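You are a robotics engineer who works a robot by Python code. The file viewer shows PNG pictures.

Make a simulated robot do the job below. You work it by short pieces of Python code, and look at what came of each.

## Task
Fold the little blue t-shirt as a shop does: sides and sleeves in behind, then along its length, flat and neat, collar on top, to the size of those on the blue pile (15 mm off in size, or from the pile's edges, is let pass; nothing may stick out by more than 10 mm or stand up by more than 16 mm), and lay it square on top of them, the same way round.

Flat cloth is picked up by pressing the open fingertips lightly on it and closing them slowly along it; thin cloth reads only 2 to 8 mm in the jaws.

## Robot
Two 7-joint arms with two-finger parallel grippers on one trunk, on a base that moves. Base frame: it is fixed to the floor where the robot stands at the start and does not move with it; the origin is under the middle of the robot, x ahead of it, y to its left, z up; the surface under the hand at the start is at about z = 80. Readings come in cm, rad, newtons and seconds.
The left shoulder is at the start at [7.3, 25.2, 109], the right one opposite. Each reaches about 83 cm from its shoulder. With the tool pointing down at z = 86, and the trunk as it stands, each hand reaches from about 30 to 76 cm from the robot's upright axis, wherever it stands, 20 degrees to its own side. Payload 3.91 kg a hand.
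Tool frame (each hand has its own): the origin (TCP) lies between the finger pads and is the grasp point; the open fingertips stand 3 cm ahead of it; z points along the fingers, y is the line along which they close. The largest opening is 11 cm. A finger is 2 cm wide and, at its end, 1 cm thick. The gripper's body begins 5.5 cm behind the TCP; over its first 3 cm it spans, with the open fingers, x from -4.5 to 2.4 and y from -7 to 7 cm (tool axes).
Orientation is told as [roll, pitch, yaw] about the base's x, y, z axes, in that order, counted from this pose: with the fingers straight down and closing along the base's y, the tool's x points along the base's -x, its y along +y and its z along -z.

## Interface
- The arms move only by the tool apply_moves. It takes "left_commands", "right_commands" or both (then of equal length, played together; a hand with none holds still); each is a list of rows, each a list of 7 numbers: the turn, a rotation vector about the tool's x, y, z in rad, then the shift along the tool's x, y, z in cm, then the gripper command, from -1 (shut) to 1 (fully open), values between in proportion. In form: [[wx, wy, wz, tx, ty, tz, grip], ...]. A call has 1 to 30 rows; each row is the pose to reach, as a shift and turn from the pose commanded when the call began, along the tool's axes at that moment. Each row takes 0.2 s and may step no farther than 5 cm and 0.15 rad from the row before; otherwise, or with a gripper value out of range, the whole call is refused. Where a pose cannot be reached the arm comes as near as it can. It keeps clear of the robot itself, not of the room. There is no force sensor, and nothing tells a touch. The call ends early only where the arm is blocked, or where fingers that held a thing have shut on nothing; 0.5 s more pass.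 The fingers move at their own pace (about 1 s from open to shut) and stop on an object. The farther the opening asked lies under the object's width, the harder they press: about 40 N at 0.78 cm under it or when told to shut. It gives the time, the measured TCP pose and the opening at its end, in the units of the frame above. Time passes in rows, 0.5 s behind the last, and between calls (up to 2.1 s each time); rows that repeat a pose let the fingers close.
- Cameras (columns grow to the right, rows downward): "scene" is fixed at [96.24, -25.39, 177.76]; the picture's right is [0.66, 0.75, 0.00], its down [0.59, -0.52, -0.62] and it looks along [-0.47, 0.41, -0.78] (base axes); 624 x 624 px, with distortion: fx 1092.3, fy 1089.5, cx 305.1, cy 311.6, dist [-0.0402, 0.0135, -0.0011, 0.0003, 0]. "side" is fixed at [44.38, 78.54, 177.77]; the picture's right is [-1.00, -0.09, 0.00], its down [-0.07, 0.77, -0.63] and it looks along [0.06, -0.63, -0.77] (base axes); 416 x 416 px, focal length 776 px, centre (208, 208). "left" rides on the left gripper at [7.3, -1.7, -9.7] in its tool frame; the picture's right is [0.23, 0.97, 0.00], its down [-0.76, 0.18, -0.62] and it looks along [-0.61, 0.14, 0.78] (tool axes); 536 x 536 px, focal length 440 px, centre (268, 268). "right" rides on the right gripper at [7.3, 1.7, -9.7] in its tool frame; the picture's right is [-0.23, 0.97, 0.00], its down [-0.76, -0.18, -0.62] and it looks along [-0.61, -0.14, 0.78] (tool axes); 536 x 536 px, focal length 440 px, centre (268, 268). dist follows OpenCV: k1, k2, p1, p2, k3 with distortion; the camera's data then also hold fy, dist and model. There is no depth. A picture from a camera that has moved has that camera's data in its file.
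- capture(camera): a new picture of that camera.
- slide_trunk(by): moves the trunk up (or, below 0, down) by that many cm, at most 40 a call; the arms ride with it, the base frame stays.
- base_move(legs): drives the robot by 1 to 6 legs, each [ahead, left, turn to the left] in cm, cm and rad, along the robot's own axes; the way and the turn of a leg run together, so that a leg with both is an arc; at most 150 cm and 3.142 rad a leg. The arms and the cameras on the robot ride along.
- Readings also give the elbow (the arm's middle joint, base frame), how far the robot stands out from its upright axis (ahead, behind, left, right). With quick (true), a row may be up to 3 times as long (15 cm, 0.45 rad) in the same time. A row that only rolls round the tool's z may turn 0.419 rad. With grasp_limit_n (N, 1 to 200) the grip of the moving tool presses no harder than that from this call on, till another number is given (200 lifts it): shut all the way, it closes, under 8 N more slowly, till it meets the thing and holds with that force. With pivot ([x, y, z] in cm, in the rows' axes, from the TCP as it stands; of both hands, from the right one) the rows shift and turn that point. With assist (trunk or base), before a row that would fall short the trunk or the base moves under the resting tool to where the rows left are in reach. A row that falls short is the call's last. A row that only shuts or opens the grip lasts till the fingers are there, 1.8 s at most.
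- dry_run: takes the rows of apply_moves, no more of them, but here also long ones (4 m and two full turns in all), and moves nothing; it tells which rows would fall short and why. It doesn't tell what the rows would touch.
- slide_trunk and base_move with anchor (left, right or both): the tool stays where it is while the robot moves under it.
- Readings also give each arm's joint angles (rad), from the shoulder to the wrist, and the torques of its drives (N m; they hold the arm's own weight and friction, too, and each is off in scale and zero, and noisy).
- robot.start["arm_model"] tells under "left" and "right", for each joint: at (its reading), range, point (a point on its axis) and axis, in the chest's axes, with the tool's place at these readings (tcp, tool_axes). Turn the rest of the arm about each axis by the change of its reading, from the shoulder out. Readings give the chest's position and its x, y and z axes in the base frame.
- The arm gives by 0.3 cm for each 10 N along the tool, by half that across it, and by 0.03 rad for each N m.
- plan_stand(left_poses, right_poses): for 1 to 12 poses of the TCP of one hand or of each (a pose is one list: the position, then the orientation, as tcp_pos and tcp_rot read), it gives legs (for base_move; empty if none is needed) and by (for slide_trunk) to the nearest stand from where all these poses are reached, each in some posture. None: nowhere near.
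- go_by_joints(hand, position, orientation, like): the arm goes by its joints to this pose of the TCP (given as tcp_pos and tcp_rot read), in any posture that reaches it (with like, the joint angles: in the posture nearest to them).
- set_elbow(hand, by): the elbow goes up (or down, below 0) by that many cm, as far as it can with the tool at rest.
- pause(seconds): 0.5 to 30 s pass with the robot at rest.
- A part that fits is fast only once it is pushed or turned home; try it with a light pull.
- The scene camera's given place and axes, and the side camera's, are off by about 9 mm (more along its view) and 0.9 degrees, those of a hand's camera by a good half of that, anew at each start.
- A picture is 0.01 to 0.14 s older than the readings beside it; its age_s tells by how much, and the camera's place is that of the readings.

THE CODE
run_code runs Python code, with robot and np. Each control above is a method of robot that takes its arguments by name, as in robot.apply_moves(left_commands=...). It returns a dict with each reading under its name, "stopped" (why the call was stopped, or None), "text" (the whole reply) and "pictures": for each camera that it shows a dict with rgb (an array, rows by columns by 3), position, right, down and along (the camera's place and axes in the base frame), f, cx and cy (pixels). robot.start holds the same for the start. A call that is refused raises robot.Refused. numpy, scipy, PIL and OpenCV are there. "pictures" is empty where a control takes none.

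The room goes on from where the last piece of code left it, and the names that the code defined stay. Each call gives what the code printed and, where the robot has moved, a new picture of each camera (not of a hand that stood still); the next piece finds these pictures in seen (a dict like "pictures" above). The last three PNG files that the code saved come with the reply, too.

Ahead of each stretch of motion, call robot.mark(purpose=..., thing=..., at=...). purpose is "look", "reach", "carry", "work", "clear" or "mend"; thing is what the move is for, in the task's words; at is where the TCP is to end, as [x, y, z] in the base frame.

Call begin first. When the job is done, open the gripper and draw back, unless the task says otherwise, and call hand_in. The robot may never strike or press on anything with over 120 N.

Request:
begin()

```text
The code runs in /workdir/runs/start0.
time: 0.0
left_tcp_pos: [49.89, 34.89, 110.21]
left_tcp_rot: [-0.005, 0.007, 0.0]
left_grip_width: 10.99
left_joint angles: [-0.058, 2.306, 0.768, 1.628, 2.171, -1.571, 0.534]
left_joint torques: [18.63, 7.18, 4.82, -4.34, 0.09, -0.06, 0.0]
left_elbow: [22.31, 48.53, 127.6]
right_tcp_pos: [49.89, -2.14, 105.5]
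right_tcp_rot: [0.009, -0.002, 0.005]
right_grip_width: 10.99
right_joint angles: [2.407, 0.251, -1.51, 1.508, 1.859, -1.712, 1.283]
right_joint torques: [17.31, 0.54, 4.95, 0.41, 0.14, -0.46, -0.1]
right_elbow: [38.7, -30.51, 118.99]
trunk travel left (down, up): [-35.4, 16.0]
robot x, y, heading: [-0.15, 0.2, 0.0]
stands out: [55.0, 30.0, 56.0, 37.0]
chest position: [5.53, 0.0, 110.01]
chest axes: [[0.8619, 0.0, -0.5071], [0.0, 1.0, 0.0], [0.5071, 0.0, 0.8619]]
at 0 s; pictures: scene, right, left, side
```

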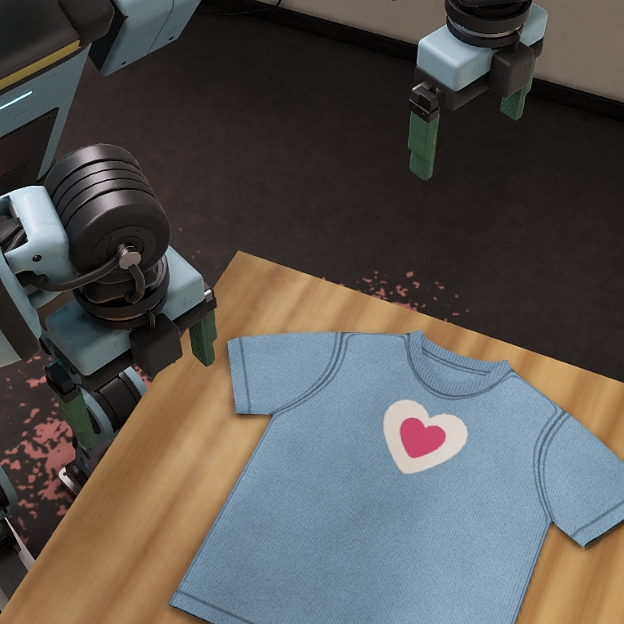

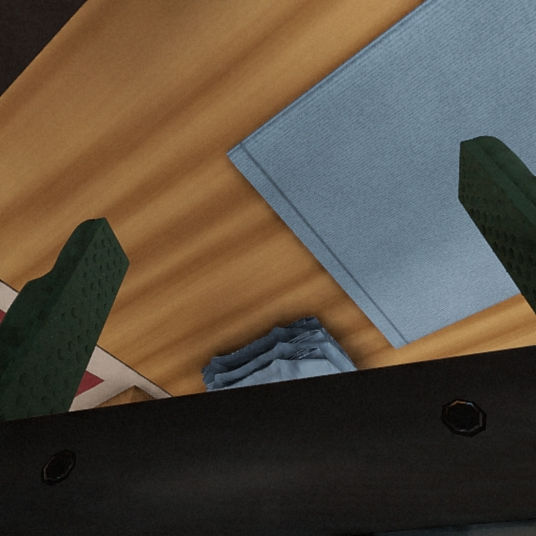

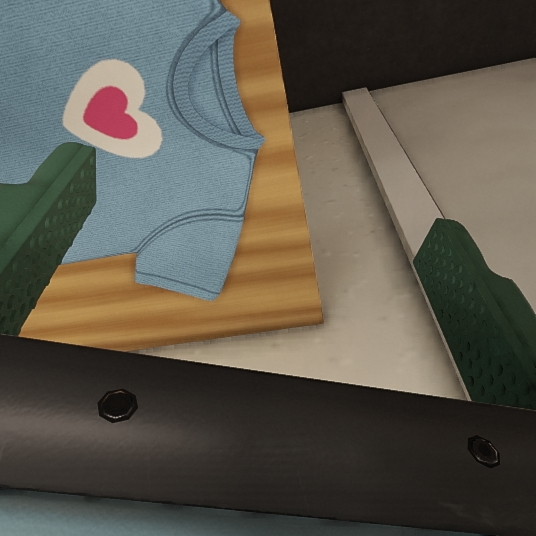

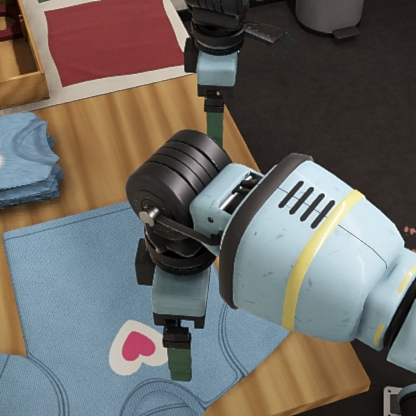

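```python
import numpy as np, cv2
from PIL import Image
print(robot.start.keys())
for k,v in robot.start['pictures'].items():
    print(k, {a:(b if a!='rgb' else b.shape) for a,b in v.items()})
print(robot.start['arm_model'])
print([m for m in dir(robot) if not m.startswith('_')])
for k in ['scene','side','right']:
    im=Image.fromarray(robot.start['pictures'][k]['rgb']); im.resize((1248,1248),Image.LANCZOS).save(f's_{k}.png')
```

```text
dict_keys(['stopped', 'text', 'time', 'left_tcp_pos', 'left_tcp_rot', 'left_grip_width', 'left_joint angles', 'left_joint torques', 'left_elbow', 'right_tcp_pos', 'right_tcp_rot', 'right_grip_width', 'right_joint angles', 'right_joint torques', 'right_elbow', 'trunk travel left (down, up)', 'robot x, y, heading', 'stands out', 'chest position', 'chest axes', 'pictures', 'arm_model'])
scene {'position': array([ 96.24, -25.39, 177.76]), 'right': array([0.659 , 0.7521, 0.    ]), 'down': array([ 0.5903, -0.5172, -0.6197]), 'along': array([-0.4661,  0.4084, -0.7848]), 'f': 1092.3, 'cx': 305.1, 'cy': 311.6, 'fy': 1089.5, 'dist': array([-0.0402,  0.0135, -0.0011,  0.0003,  0.    ]), 'model': 'radial', 'age_s': 0.059, 'rgb': (624, 624, 3)}
right {'position': array([ 42.6 ,  -0.57, 115.32]), 'right': array([0.2216, 0.9751, 0.0087]), 'down': array([ 0.7611, -0.1786,  0.6236]), 'along': array([ 0.6095, -0.1316, -0.7818]), 'f': 439.9, 'cx': 268.0, 'cy': 268.0, 'age_s': 0.037, 'rgb': (536, 536, 3)}
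left {'position': array([ 42.73,  33.25, 119.95]), 'right': array([-0.2279,  0.9737, -0.005 ]), 'down': array([0.766 , 0.1825, 0.6164]), 'along': array([ 0.6012,  0.1367, -0.7874]), 'f': 439.9, 'cx': 268.0, 'cy': 268.0, 'age_s': 0.019, 'rgb': (536, 536, 3)}
side {'position': array([ 44.38,  78.54, 177.77]), 'right': array([-0.9958, -0.0918,  0.    ]), 'down': array([-0.071 ,  0.7711, -0.6328]), 'along': array([ 0.0581, -0.6301, -0.7743]), 'f': 776.3, 'cx': 208.0, 'cy': 208.0, 'age_s': 0.062, 'rgb': (416, 416, 3)}
{'left': {'at': [-0.05742, 2.30523, 0.76864, 1.62926, 2.17171, -1.57097, 0.53355], 'range': [[-1.15192, 2.96706], [-0.40143, 2.56563], [-2.56563, 2.56563], [0.03491, 2.51327], [-2.86234, 2.86234], [-2.00713, 2.00713], [-3.00197, 3.00197]], 'point': [[2.0, 18.2, 0.0], [2.0, 25.2, 0.0], [2.38, 32.61, 6.68], [5.52, 48.5, 23.69], [13.08, 45.65, 30.04], [28.62, 35.03, 39.1], [31.37, 35.0, 34.34]], 'axis': [[0.0, -1.0, 0.0], [0.9984, 0.0, -0.0574], [-0.0384, -0.7423, -0.669], [0.6633, 0.4818, -0.5726], [-0.7438, 0.5084, -0.434], [-0.4427, -0.8611, -0.25], [-0.5007, 0.0061, 0.8656]], 'slides': [False, False, False, False, False, False, False], 'tcp': [38.13, 34.91, 22.66], 'tool_axes': [[-0.8656, -0.0002, -0.5007], [0.0029, 1.0, -0.0054], [0.5007, -0.0061, -0.8656]]}, 'right': {'at': [2.40663, 0.25045, -1.50988, 1.50831, 1.85947, -1.71199, 1.28369], 'range': [[-1.15192, 2.96706], [-0.40143, 2.56563], [-2.56563, 2.56563], [0.03491, 2.51327], [-2.86234, 2.86234], [-2.00713, 2.00713], [-3.00197, 3.00197]], 'point': [[2.0, -18.2, 0.0], [2.0, -25.2, 0.0], [8.49, -27.67, 7.18], [23.98, -30.55, 24.59], [27.49, -22.14, 29.34], [30.85, -2.3, 34.96], [33.65, -2.25, 30.22]], 'axis': [[0.0, -1.0, 0.0], [0.7418, 0.0, -0.6706], [0.6497, -0.2479, 0.7187], [-0.7506, -0.059, 0.6581], [0.161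, 0.9496, 0.2688], [0.828, -0.2782, 0.4868], [0.509, 0.009, -0.8607]], 'slides': [False, False, False, False, False, False, False], 'tcp': [40.52, -2.13, 18.6], 'tool_axes': [[-0.8607, -0.0052, -0.5091], [-0.0091, 0.9999, 0.0051], [0.509, 0.009, -0.8607]]}}
['Refused', 'start']
at 0 s; pictures: s_scene.png, s_side.png, s_right.png
```

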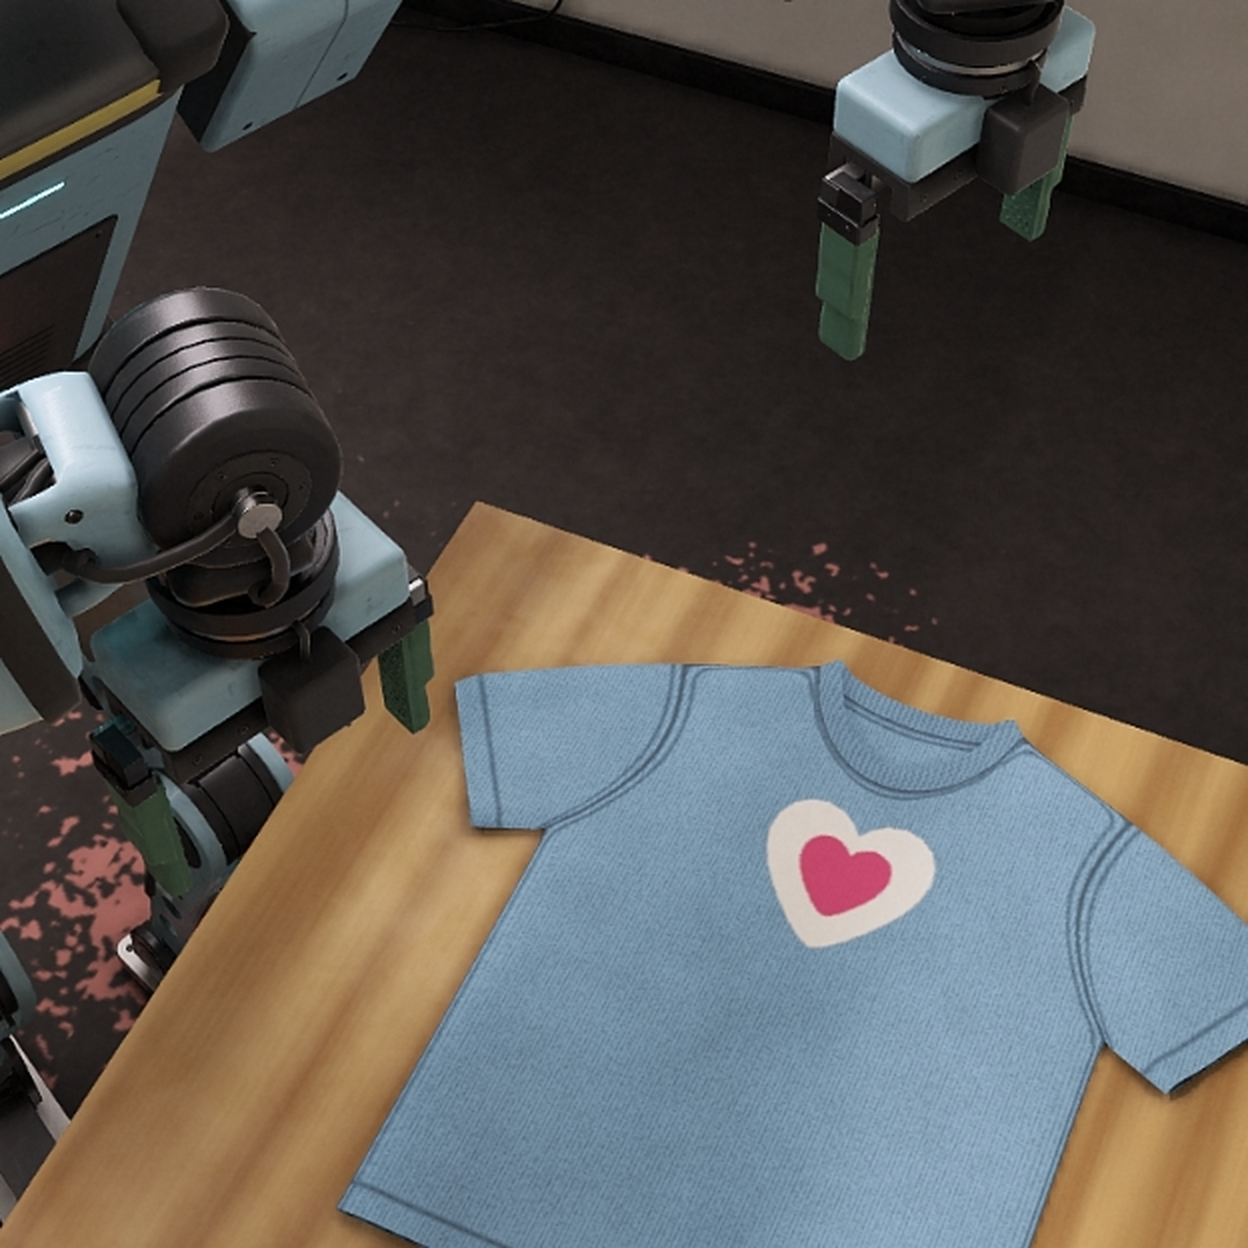

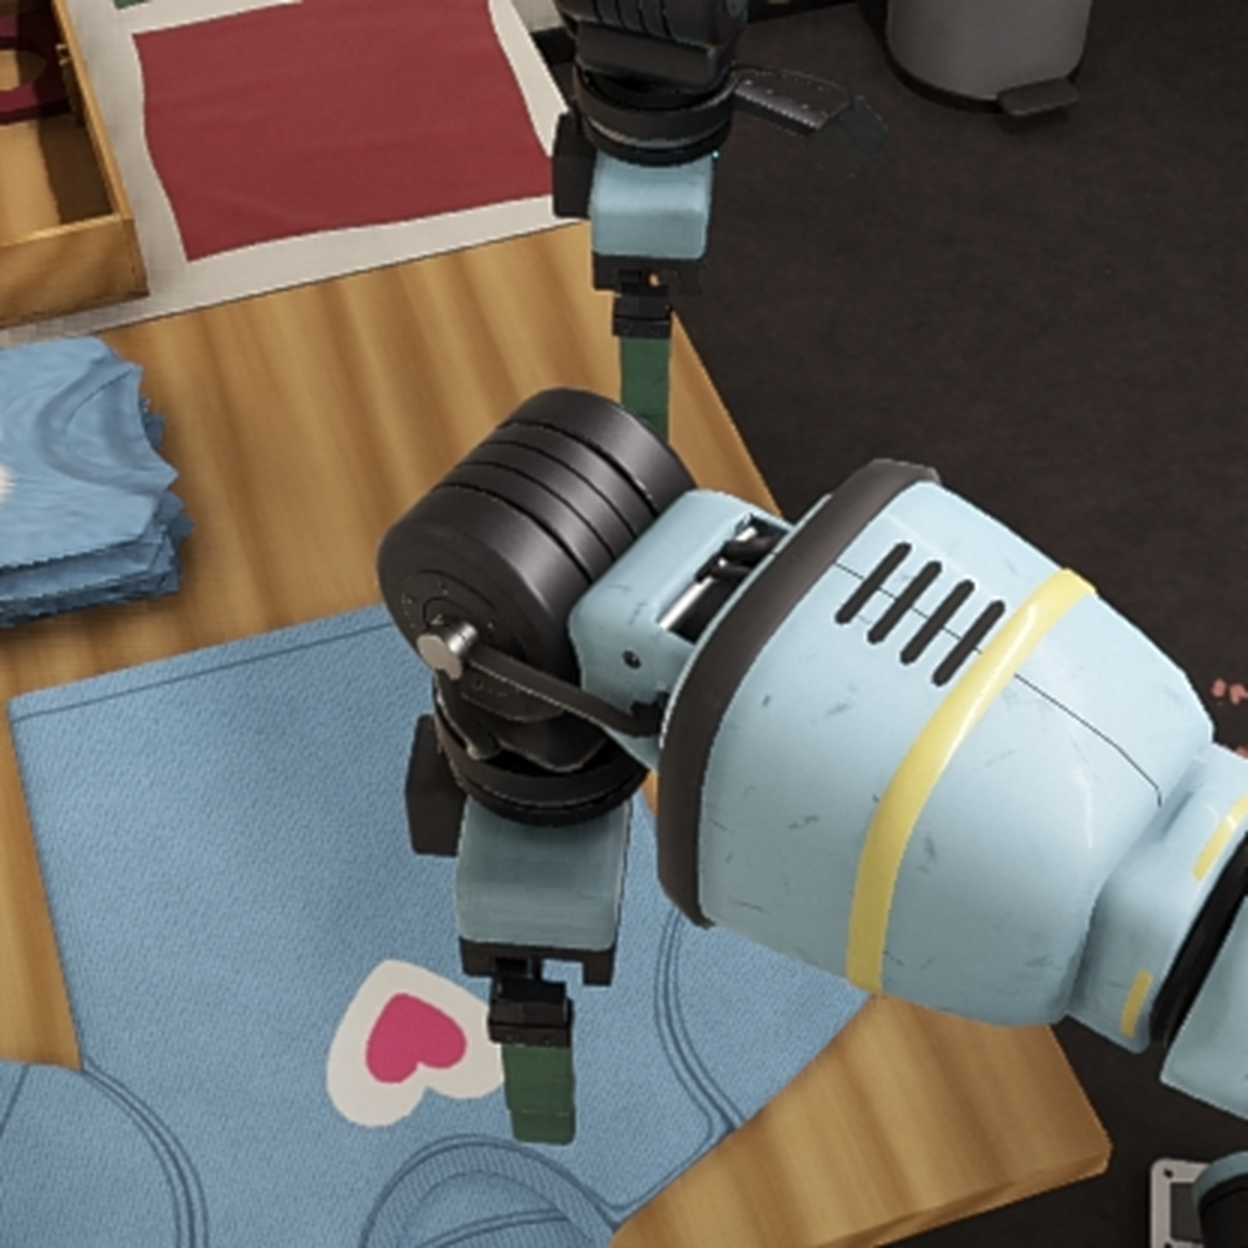

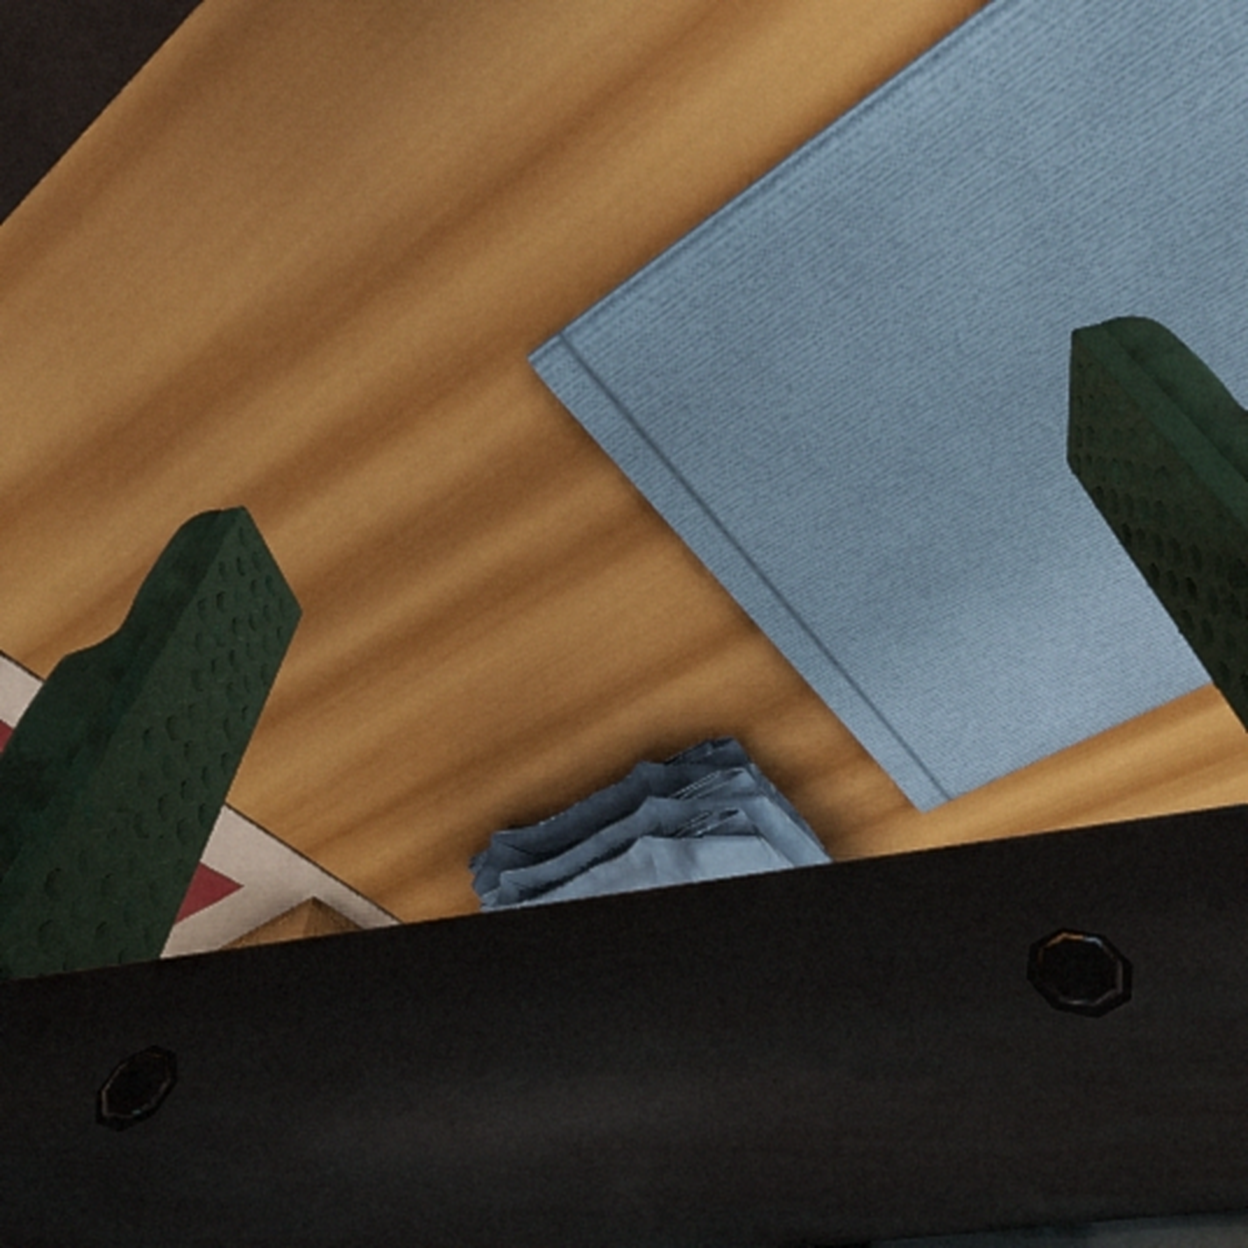

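```python
from scipy.spatial.transform import Rotation as Rot
def proj(cam,P):
    P=np.asarray(P,float); d=P-cam['position']
    x=d@cam['right']; y=d@cam['down']; z=d@cam['along']
    x=x/z; y=y/z
    if 'dist' in cam:
        k1,k2,p1,p2,k3=cam['dist']; r2=x*x+y*y
        rad=1+k1*r2+k2*r2**2+k3*r2**3
        x,y=x*rad+2*p1*x*y+p2*(r2+2*x*x), y*rad+p1*(r2+2*y*y)+2*p2*x*y
    u=cam['f']*x+cam['cx']; v=cam.get('fy',cam['f'])*y+cam['cy']
    u=np.where(z>0,u,-1e4)
    return np.stack([u,v],-1)
def ray(cam,uv):
    u,v=uv
    x=(u-cam['cx'])/cam['f']; y=(v-cam['cy'])/cam.get('fy',cam['f'])
    if 'dist' in cam:
        K=np.array([[cam['f'],0,cam['cx']],[0,cam['fy'],cam['cy']],[0,0,1]])
        x,y=cv2.undistortPoints(np.array([[[u,v]]],float),K,np.array(cam['dist']))[0,0]
    d=x*cam['right']+y*cam['down']+cam['along']
    return d/np.linalg.norm(d)
def onz(cam,uv,z=80):
    d=ray(cam,uv); t=(z-cam['position'][2])/d[2]
    return cam['position']+t*d
def tri(obs):
    A=np.zeros((3,3)); b=np.zeros(3)
    for cam,uv in obs:
        d=ray(cam,uv); M=np.eye(3)-np.outer(d,d); A+=M; b+=M@cam['position']
    P=np.linalg.solve(A,b)
    return P,[float(np.linalg.norm(np.cross(P-c['position'],ray(c,uv)))) for c,uv in obs]
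def ortho(cam,z=80,xr=(15,105),yr=(-45,55),s=12,grid=True):
    # picture: up = +x, left = +y
    H=int((xr[1]-xr[0])*s); W=int((yr[1]-yr[0])*s)
    X=xr[1]-(np.arange(H)+.5)/s; Y=yr[1]-(np.arange(W)+.5)/s
    P=np.stack([np.repeat(X[:,None],W,1),np.repeat(Y[None],H,0),np.full((H,W),z)],-1)
    uv=proj(cam,P).astype(np.float32)
    im=cv2.remap(cam['rgb'],uv[...,0]-.5,uv[...,1]-.5,cv2.INTER_CUBIC)
    im=np.ascontiguousarray(im)
    if grid:
        ov=im.copy()
        st=5
        for x in range(int(np.ceil(xr[0]/st)*st),int(xr[1])+1,st):
            r=int((xr[1]-x)*s); cv2.line(ov,(0,r),(W,r),(255,255,255),1); cv2.putText(im,str(x),(2,r-2),0,.45,(255,255,0),1); cv2.putText(ov,str(x),(2,r-2),0,.45,(255,255,0),1)
        for y in range(int(np.ceil(yr[0]/st)*st),int(yr[1])+1,st):
            c=int((yr[1]-y)*s); cv2.line(ov,(c,0),(c,H),(255,255,255),1); cv2.putText(im,str(y),(c+2,12),0,.45,(255,255,0),1); cv2.putText(ov,str(y),(c+2,12),0,.45,(255,255,0),1)
        im=cv2.addWeighted(im,.7,ov,.3,0)
    return im
def save(im,n): Image.fromarray(im).save(n)
S0=robot.start['pictures']
save(ortho(S0['scene']),'o1.png'); save(ortho(S0['side']),'o2.png')
a=ortho(S0['right']); b=ortho(S0['left']); save(np.maximum(a,b),'o3.png')
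```

```text
at 0 s; pictures: o1.png, o2.png, o3.png
```

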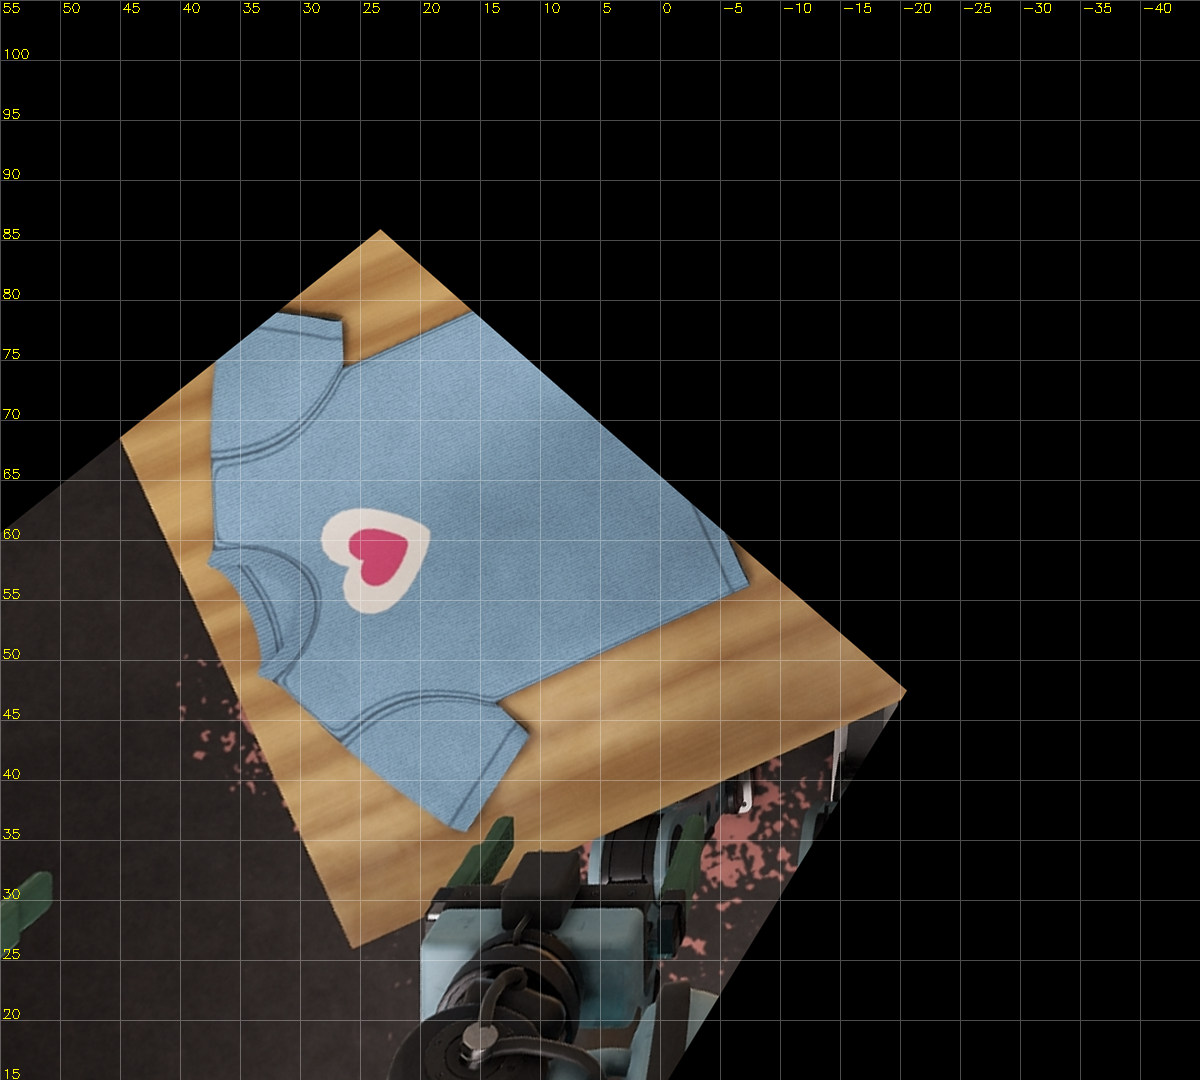

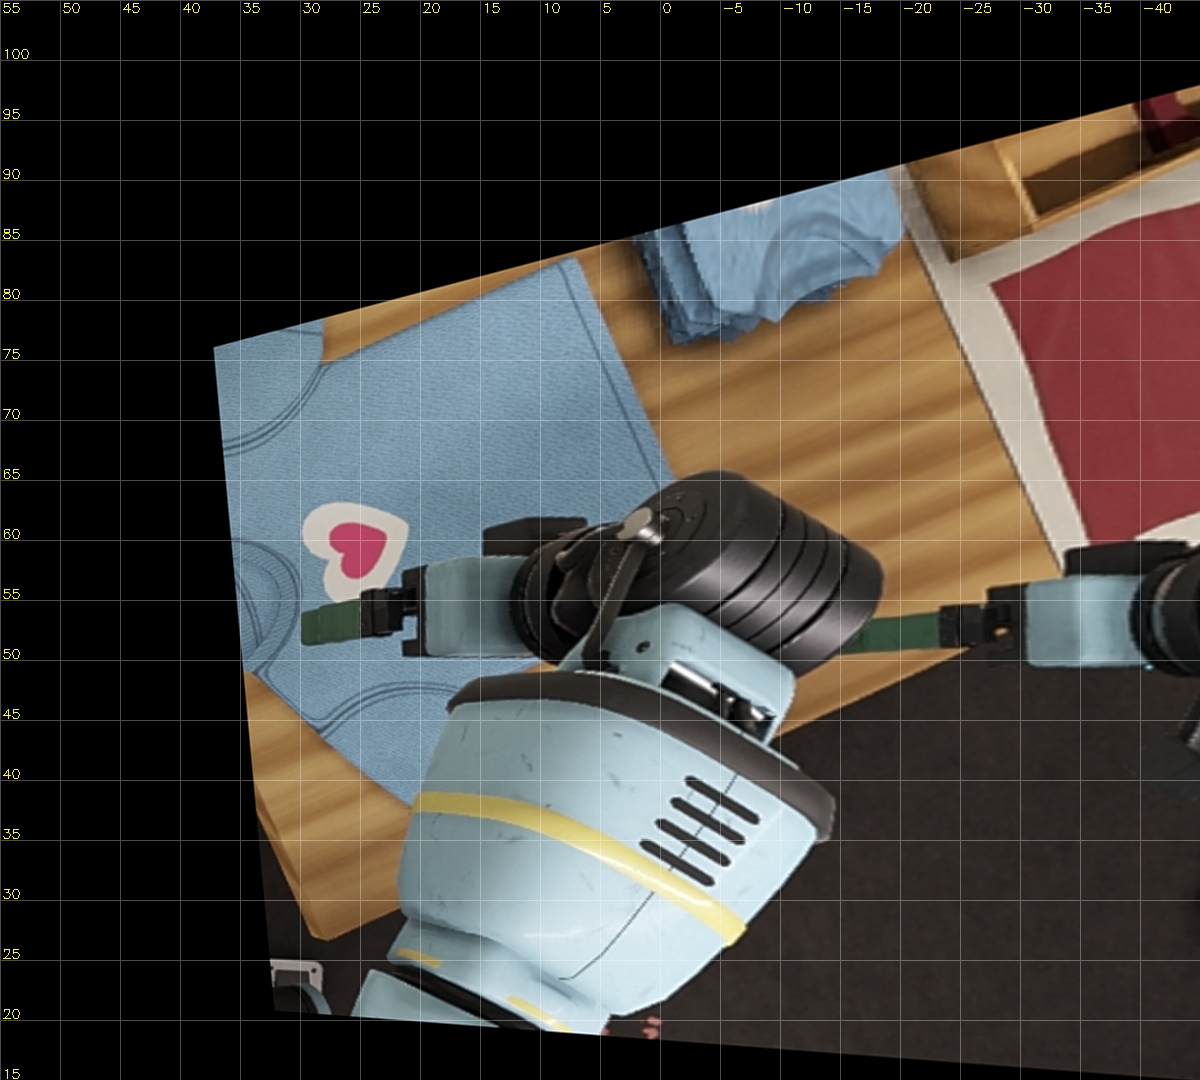

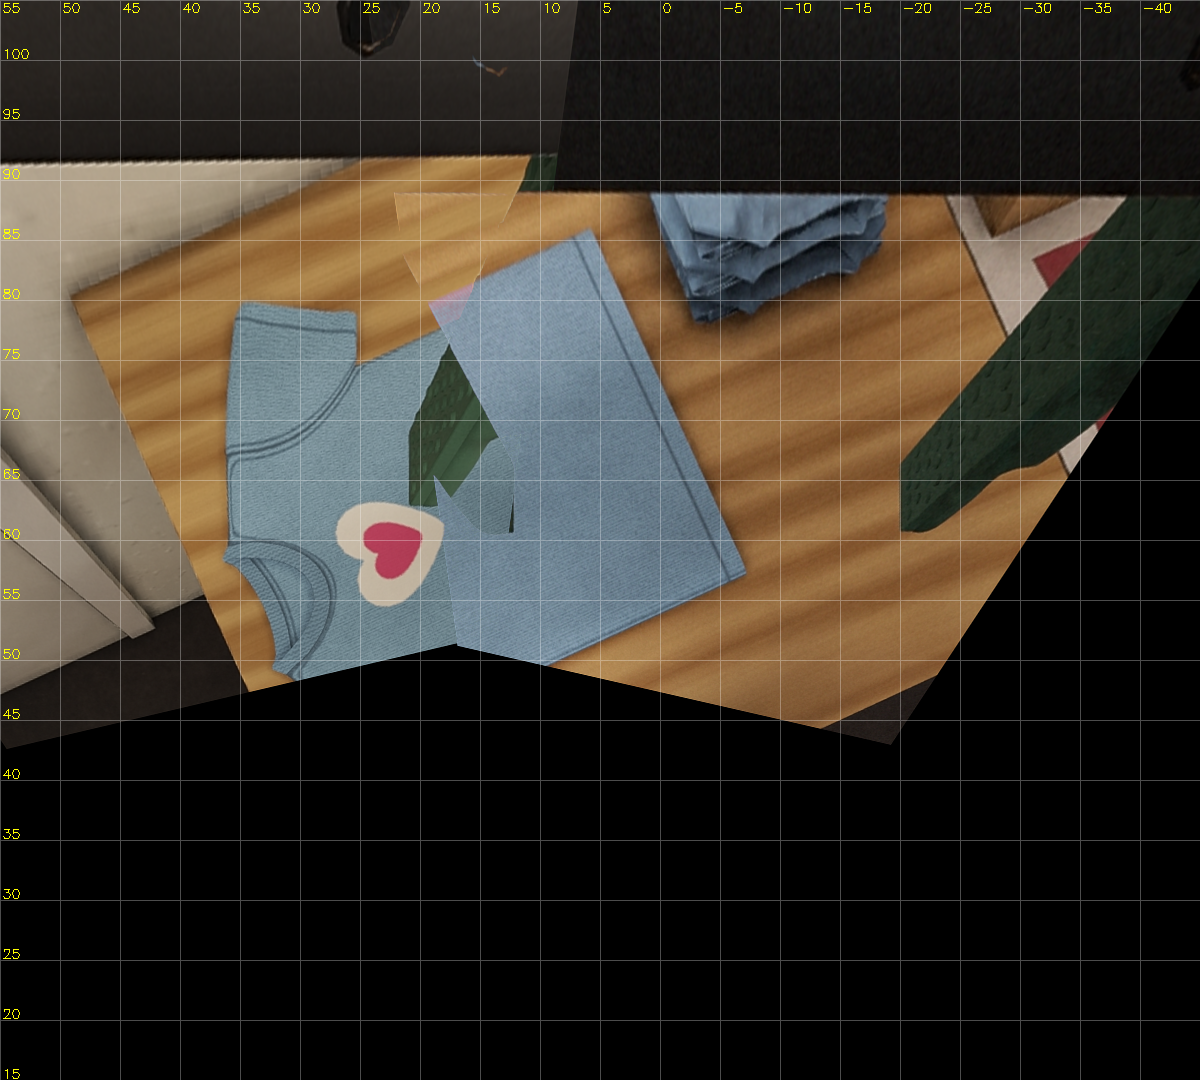

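```python
def crop(cam,box,k=6):
    im=Image.fromarray(cam['rgb']).crop(box); return np.array(im.resize((im.width*k,im.height*k),Image.BICUBIC))
a=np.hstack([crop(S0['scene'],(215,320,315,430)),crop(S0['scene'],(524,460,624,570))])
b=np.hstack([crop(S0['scene'],(400,320,520,410),5),crop(S0['right'],(210,120,330,210),5)])
save(np.vstack([a,b]),'z1.png')
save(crop(S0['right'],(190,290,420,400),6),'z2.png')
save(crop(S0['left'],(120,0,290,320),4),'z3.png')
for z in (5,15,25): print(z,onz(S0['scene'],(66,475),z),onz(S0['side'],(390,392),z),onz(S0['scene'],(20,560),z))
```

```text
5 [-6.45492542  7.14276673  5.        ] [ 8.45551388 -9.09942064  5.        ] [ 2.36754002 -8.17040978  5.        ]
15 [-0.51055604  5.25964756 15.        ] [10.53483819 -4.02681425 15.        ] [ 7.80123185 -9.16714457 15.        ]
25 [ 5.43381334  3.37652839 25.        ] [12.6141625   1.04579215 25.        ] [ 13.23492367 -10.16387936  25.        ]
at 0 s; pictures: z1.png, z2.png, z3.png
```

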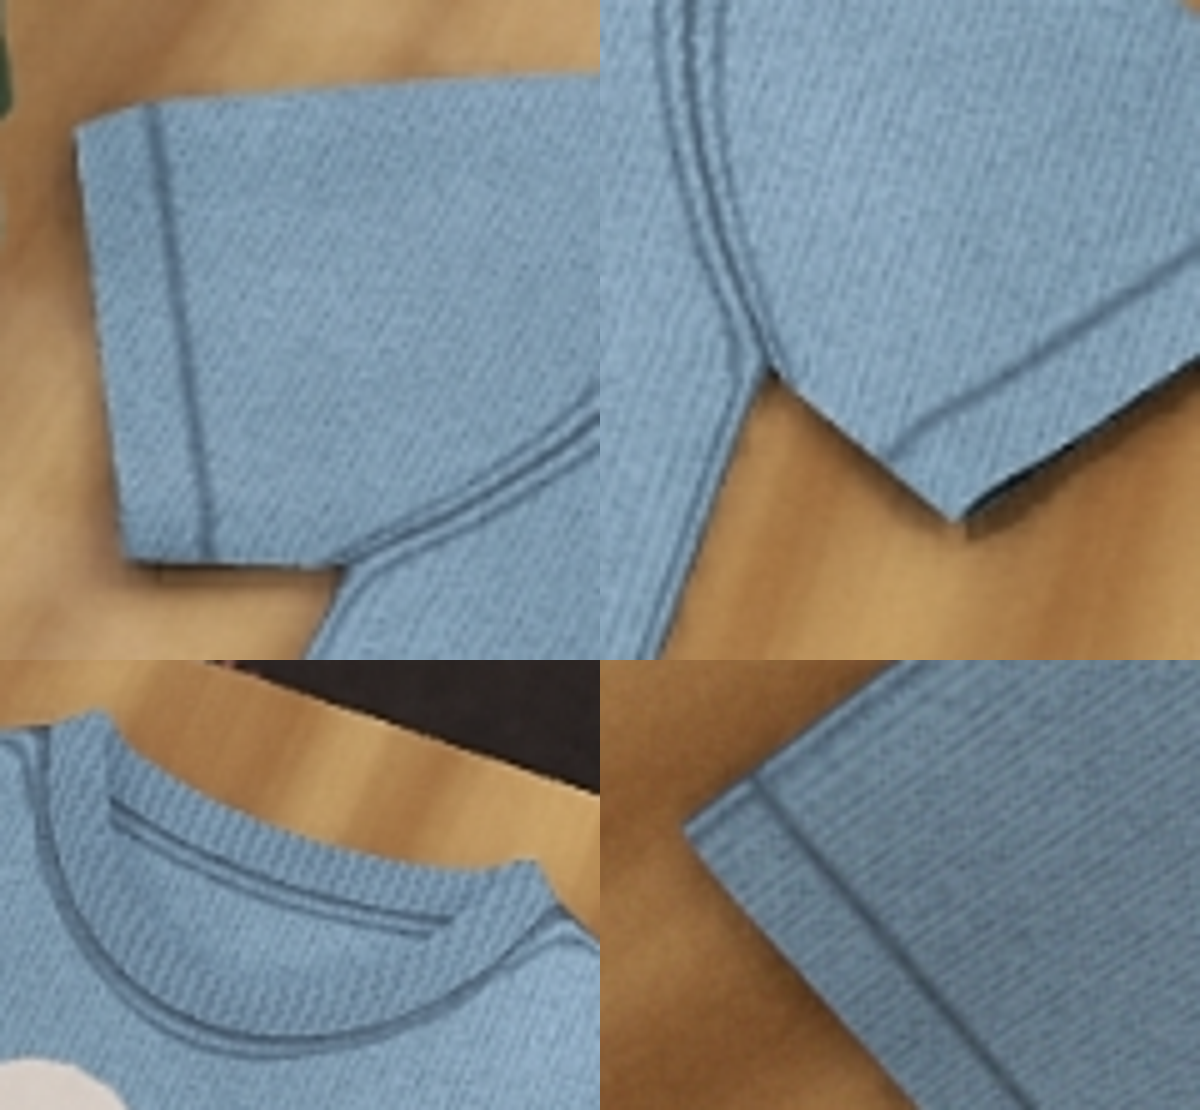

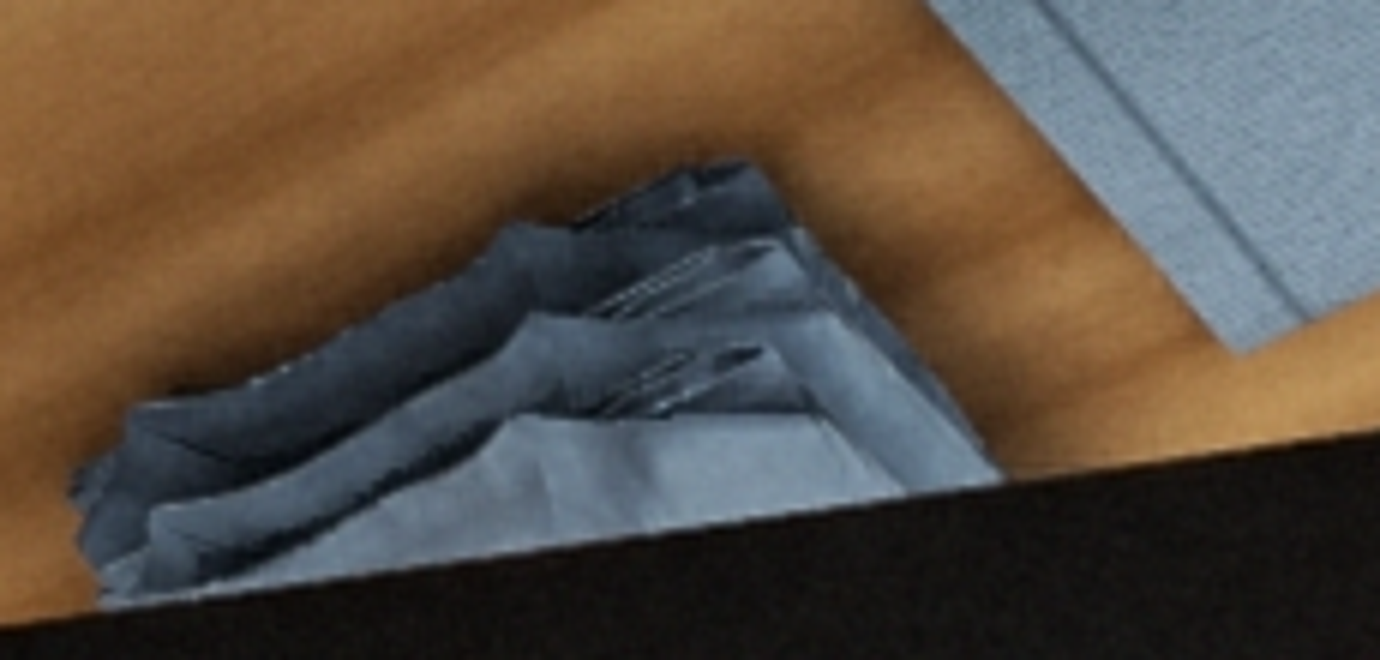

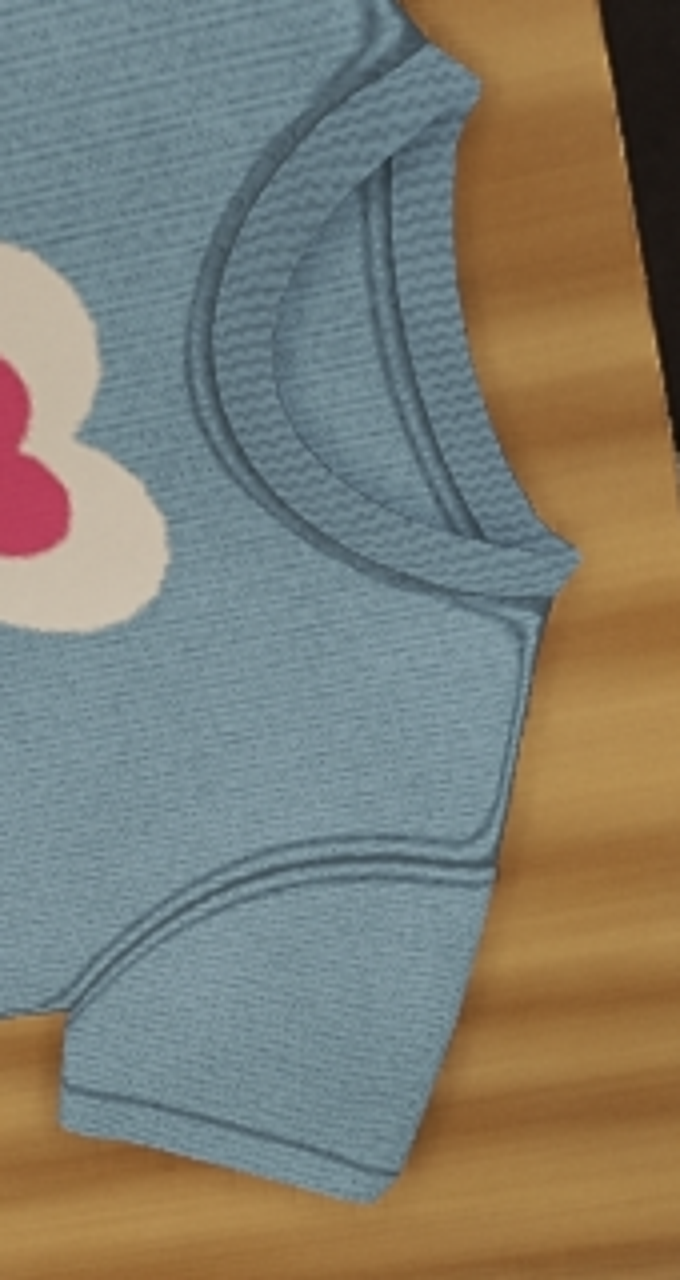

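```python
R0=np.diag([-1.,1,-1])
def rpy2R(r): return Rot.from_euler('xyz',r).as_matrix()@R0
def R2rpy(R): return Rot.from_matrix(R@R0).as_euler('xyz')
# table edges
for nm,cam,pts in [('scene near',S0['scene'],[(238.5,250.5),(0,620)]),('scene left',S0['scene'],[(238.5,250.5),(623,382)]),
   ('right near',S0['right'],[(0,96),(86,0)]),('left left',S0['left'],[(271,0),(323,323)]),('left far',S0['left'],[(323,323),(135,351)])]:
    a,b=[onz(cam,p) for p in pts]; d=b-a
    print(nm,a.round(1),b.round(1),np.degrees(np.arctan2(d[1],d[0])).round(2))
# shared points
sh={'heart tip':[(S0['scene'],(405,473.5)),(S0['side'],(128,320))],
    'hem near':[(S0['scene'],(169,604.5)),(S0['right'],(227,154))],
    'hem far':[(S0['side'],(3,233)),(S0['right'],(396,348.5))],
    'armpit far':[(S0['scene'],(551.5,521)),(S0['left'],(136,253)),(S0['side'],(26.5,355.5))],
    'collar far':[(S0['scene'],(507,360.5)),(S0['left'],(265,139.5))],
    'collar near':[(S0['scene'],(420,330.5)),(S0['left'],(240.5,22))]}
for k,o in sh.items(): 
    P,e=tri(o); print(k,P.round(2),np.round(e,2))
TH=np.radians(24.5)
RT=Rot.from_euler('z',TH).as_matrix()
def W(u,v,z): return RT@np.array([u,v,z],float)
def T(p): return RT.T@np.asarray(p,float)
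def RW(yaw=0,fwd=0,side=0):
    # yaw about vertical in table frame, then lean: fwd>0 fingers point to +u, side>0 fingers point to +v (degrees)
    return RT@Rot.from_euler('x',side,degrees=True).as_matrix()@Rot.from_euler('y',-fwd,degrees=True).as_matrix()@Rot.from_euler('z',yaw,degrees=True).as_matrix()@R0
def pose(p,R): return [*map(float,p),*map(float,R2rpy(R))]
L=[pose(W(72,7,83),RW(-90)),pose(W(77,7,118),RW(-90,35)),pose(W(43,7,83.5),RW(-90,35))]
Rr=[pose(W(72,-28,83),RW(90)),pose(W(77,-28,118),RW(90,35)),pose(W(43,-28,83.5),RW(90,35))]
print(robot.plan_stand(left_poses=L,right_poses=Rr))
```

```text
scene near [25.9 25.6 80. ] [ 47.1 -20.4  80. ] -65.28
scene left [25.9 25.6 80. ] [68.4 45.  80. ] 24.58
right near [ 48.7 -23.   80. ] [ 44.2 -13.5  80. ] 114.84
left left [47.3 34.4 80. ] [80.3 49.1 80. ] 24.01
left far [80.3 49.1 80. ] [91.3 25.9 80. ] -64.51
heart tip [61.01 20.   78.88] [0.65 0.65]
hem near [56.76 -7.31 80.84] [0.34 0.34]
hem far [84.38  6.16 80.08] [0.97 0.97]
armpit far [74.65 26.43 79.51] [0.47 1.26 1.25]
collar far [58.25 36.66 81.01] [0.4 0.4]
collar near [49.25 32.49 81.29] [0.19 0.19]
{'stopped': None, 'text': 'legs: [[15.0, 7.5, 0.0], [0.0, 0.0, 0.262]]\nby: 10.0', 'legs': [[15.0, 7.5, 0.0], [0.0, 0.0, 0.262]], 'by': 10.0, 'pictures': {}}
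at 0 s; pictures: scene, side
```

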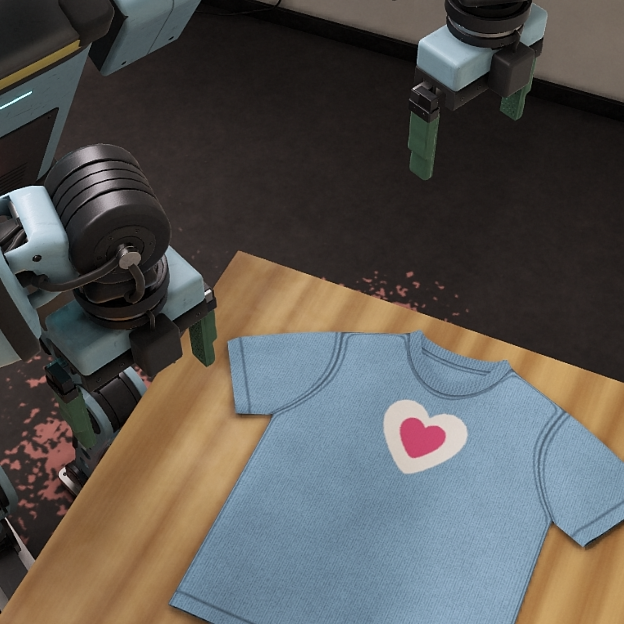

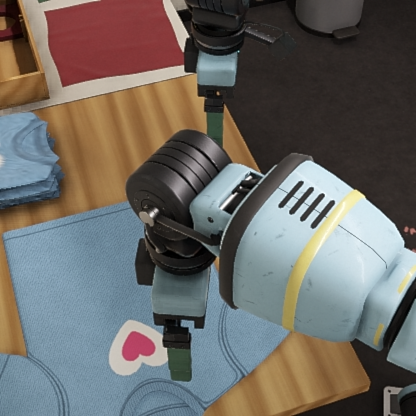

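```python
ST=dict(robot.start)
def meas(h,st=None):
    st=st or ST
    return np.array(st[h+'_tcp_pos'],float),rpy2R(st[h+'_tcp_rot'])
CMD={h:meas(h) for h in ('left','right')}
GR={'left':1.0,'right':1.0}
def g_of(w): return float(np.clip(w/5.5-1,-1,1))
def row(h,p,R,g,ref=None):
    p0,Rr0=ref or CMD[h]
    return [*map(float,Rot.from_matrix(Rr0.T@R).as_rotvec()),*map(float,Rr0.T@(np.asarray(p)-p0)),float(g)]
def hyp(p,R,stand):
    # pose as it would be seen from a stand (u,v,heading deg in table frame), carried over to the present stand
    b=W(stand[0],stand[1],0); Rb=Rot.from_euler('z',TH+np.radians(stand[2])).as_matrix()
    x,y,a=ST['robot x, y, heading']; Rc=Rot.from_euler('z',a).as_matrix()
    return Rc@Rb.T@(p-b)+np.array([x,y,0]),Rc@Rb.T@R
def test(Lp,Rp,stand):
    l=[row('left',*hyp(p,R,stand),0) for p,R in Lp]; r=[row('right',*hyp(p,R,stand),0) for p,R in Rp]
    try: return robot.dry_run(left_commands=l,right_commands=r)['text']
    except robot.Refused as e: return 'REFUSED '+str(e)
Lp=[(W(72,7,83),RW(-90)),(W(74,7,100),RW(-90,20)),(W(77,7,118),RW(-90,35)),(W(60,7,100),RW(-90,35)),(W(43,7,83.5),RW(-90,35))]
Rp=[(W(72,-28,83),RW(90)),(W(74,-28,100),RW(90,20)),(W(77,-28,118),RW(90,35)),(W(60,-28,100),RW(90,35)),(W(43,-28,83.5),RW(90,35))]
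for st in [(4,-10,0),(8,-10,0),(12,-10,0)]:
    print(st,test(Lp,Rp,st))
```

```text
(4, -10, 0) left hand would fall short: row 1, 2, 3, 4, 5 (row 1: joint 2 at its end (1 is at the shoulder); short by 12.4 cm and 0.524 rad; the last pose is in reach with the trunk moved by 5.0 cm; with assist the robot looks for a place from which the rows are in reach)
right hand would fall short: row 5 (row 5: joint 4 at its end (1 is at the shoulder); short by 3.6 cm and 0.0 rad; the last pose is in reach with the trunk moved by 5.0 cm; with assist the robot looks for a place from which the rows are in reach)
(8, -10, 0) left hand would fall short: row 1, 2, 3, 4, 5 (row 1: joint 2 at its end (1 is at the shoulder); short by 8.3 cm and 0.367 rad; the last pose is in reach with the trunk moved by 10.0 cm; with assist the robot looks for a place from which the rows are in reach)
right hand would fall short: row 5 (row 5: joint 4 at its end (1 is at the shoulder); short by 10.7 cm and 0.0 rad; the last pose is in reach with the trunk moved by 10.0 cm; with assist the robot looks for a place from which the rows are in reach)
(12, -10, 0) left hand would fall short: row 1, 2, 3, 5 (row 1: joint 2 at its end (1 is at the shoulder); short by 4.1 cm and 0.192 rad; the last pose is in reach with the trunk moved by 10.0 cm; with assist the robot looks for a place from which the rows are in reach)
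right hand would fall short: row 5 (row 5: joint 4 at its end (1 is at the shoulder); short by 16.4 cm and 0.0 rad; the last pose is in reach with the trunk moved by 10.0 cm; with assist the robot looks for a place from which the rows are in reach)
at 0 s; pictures: scene, side
```

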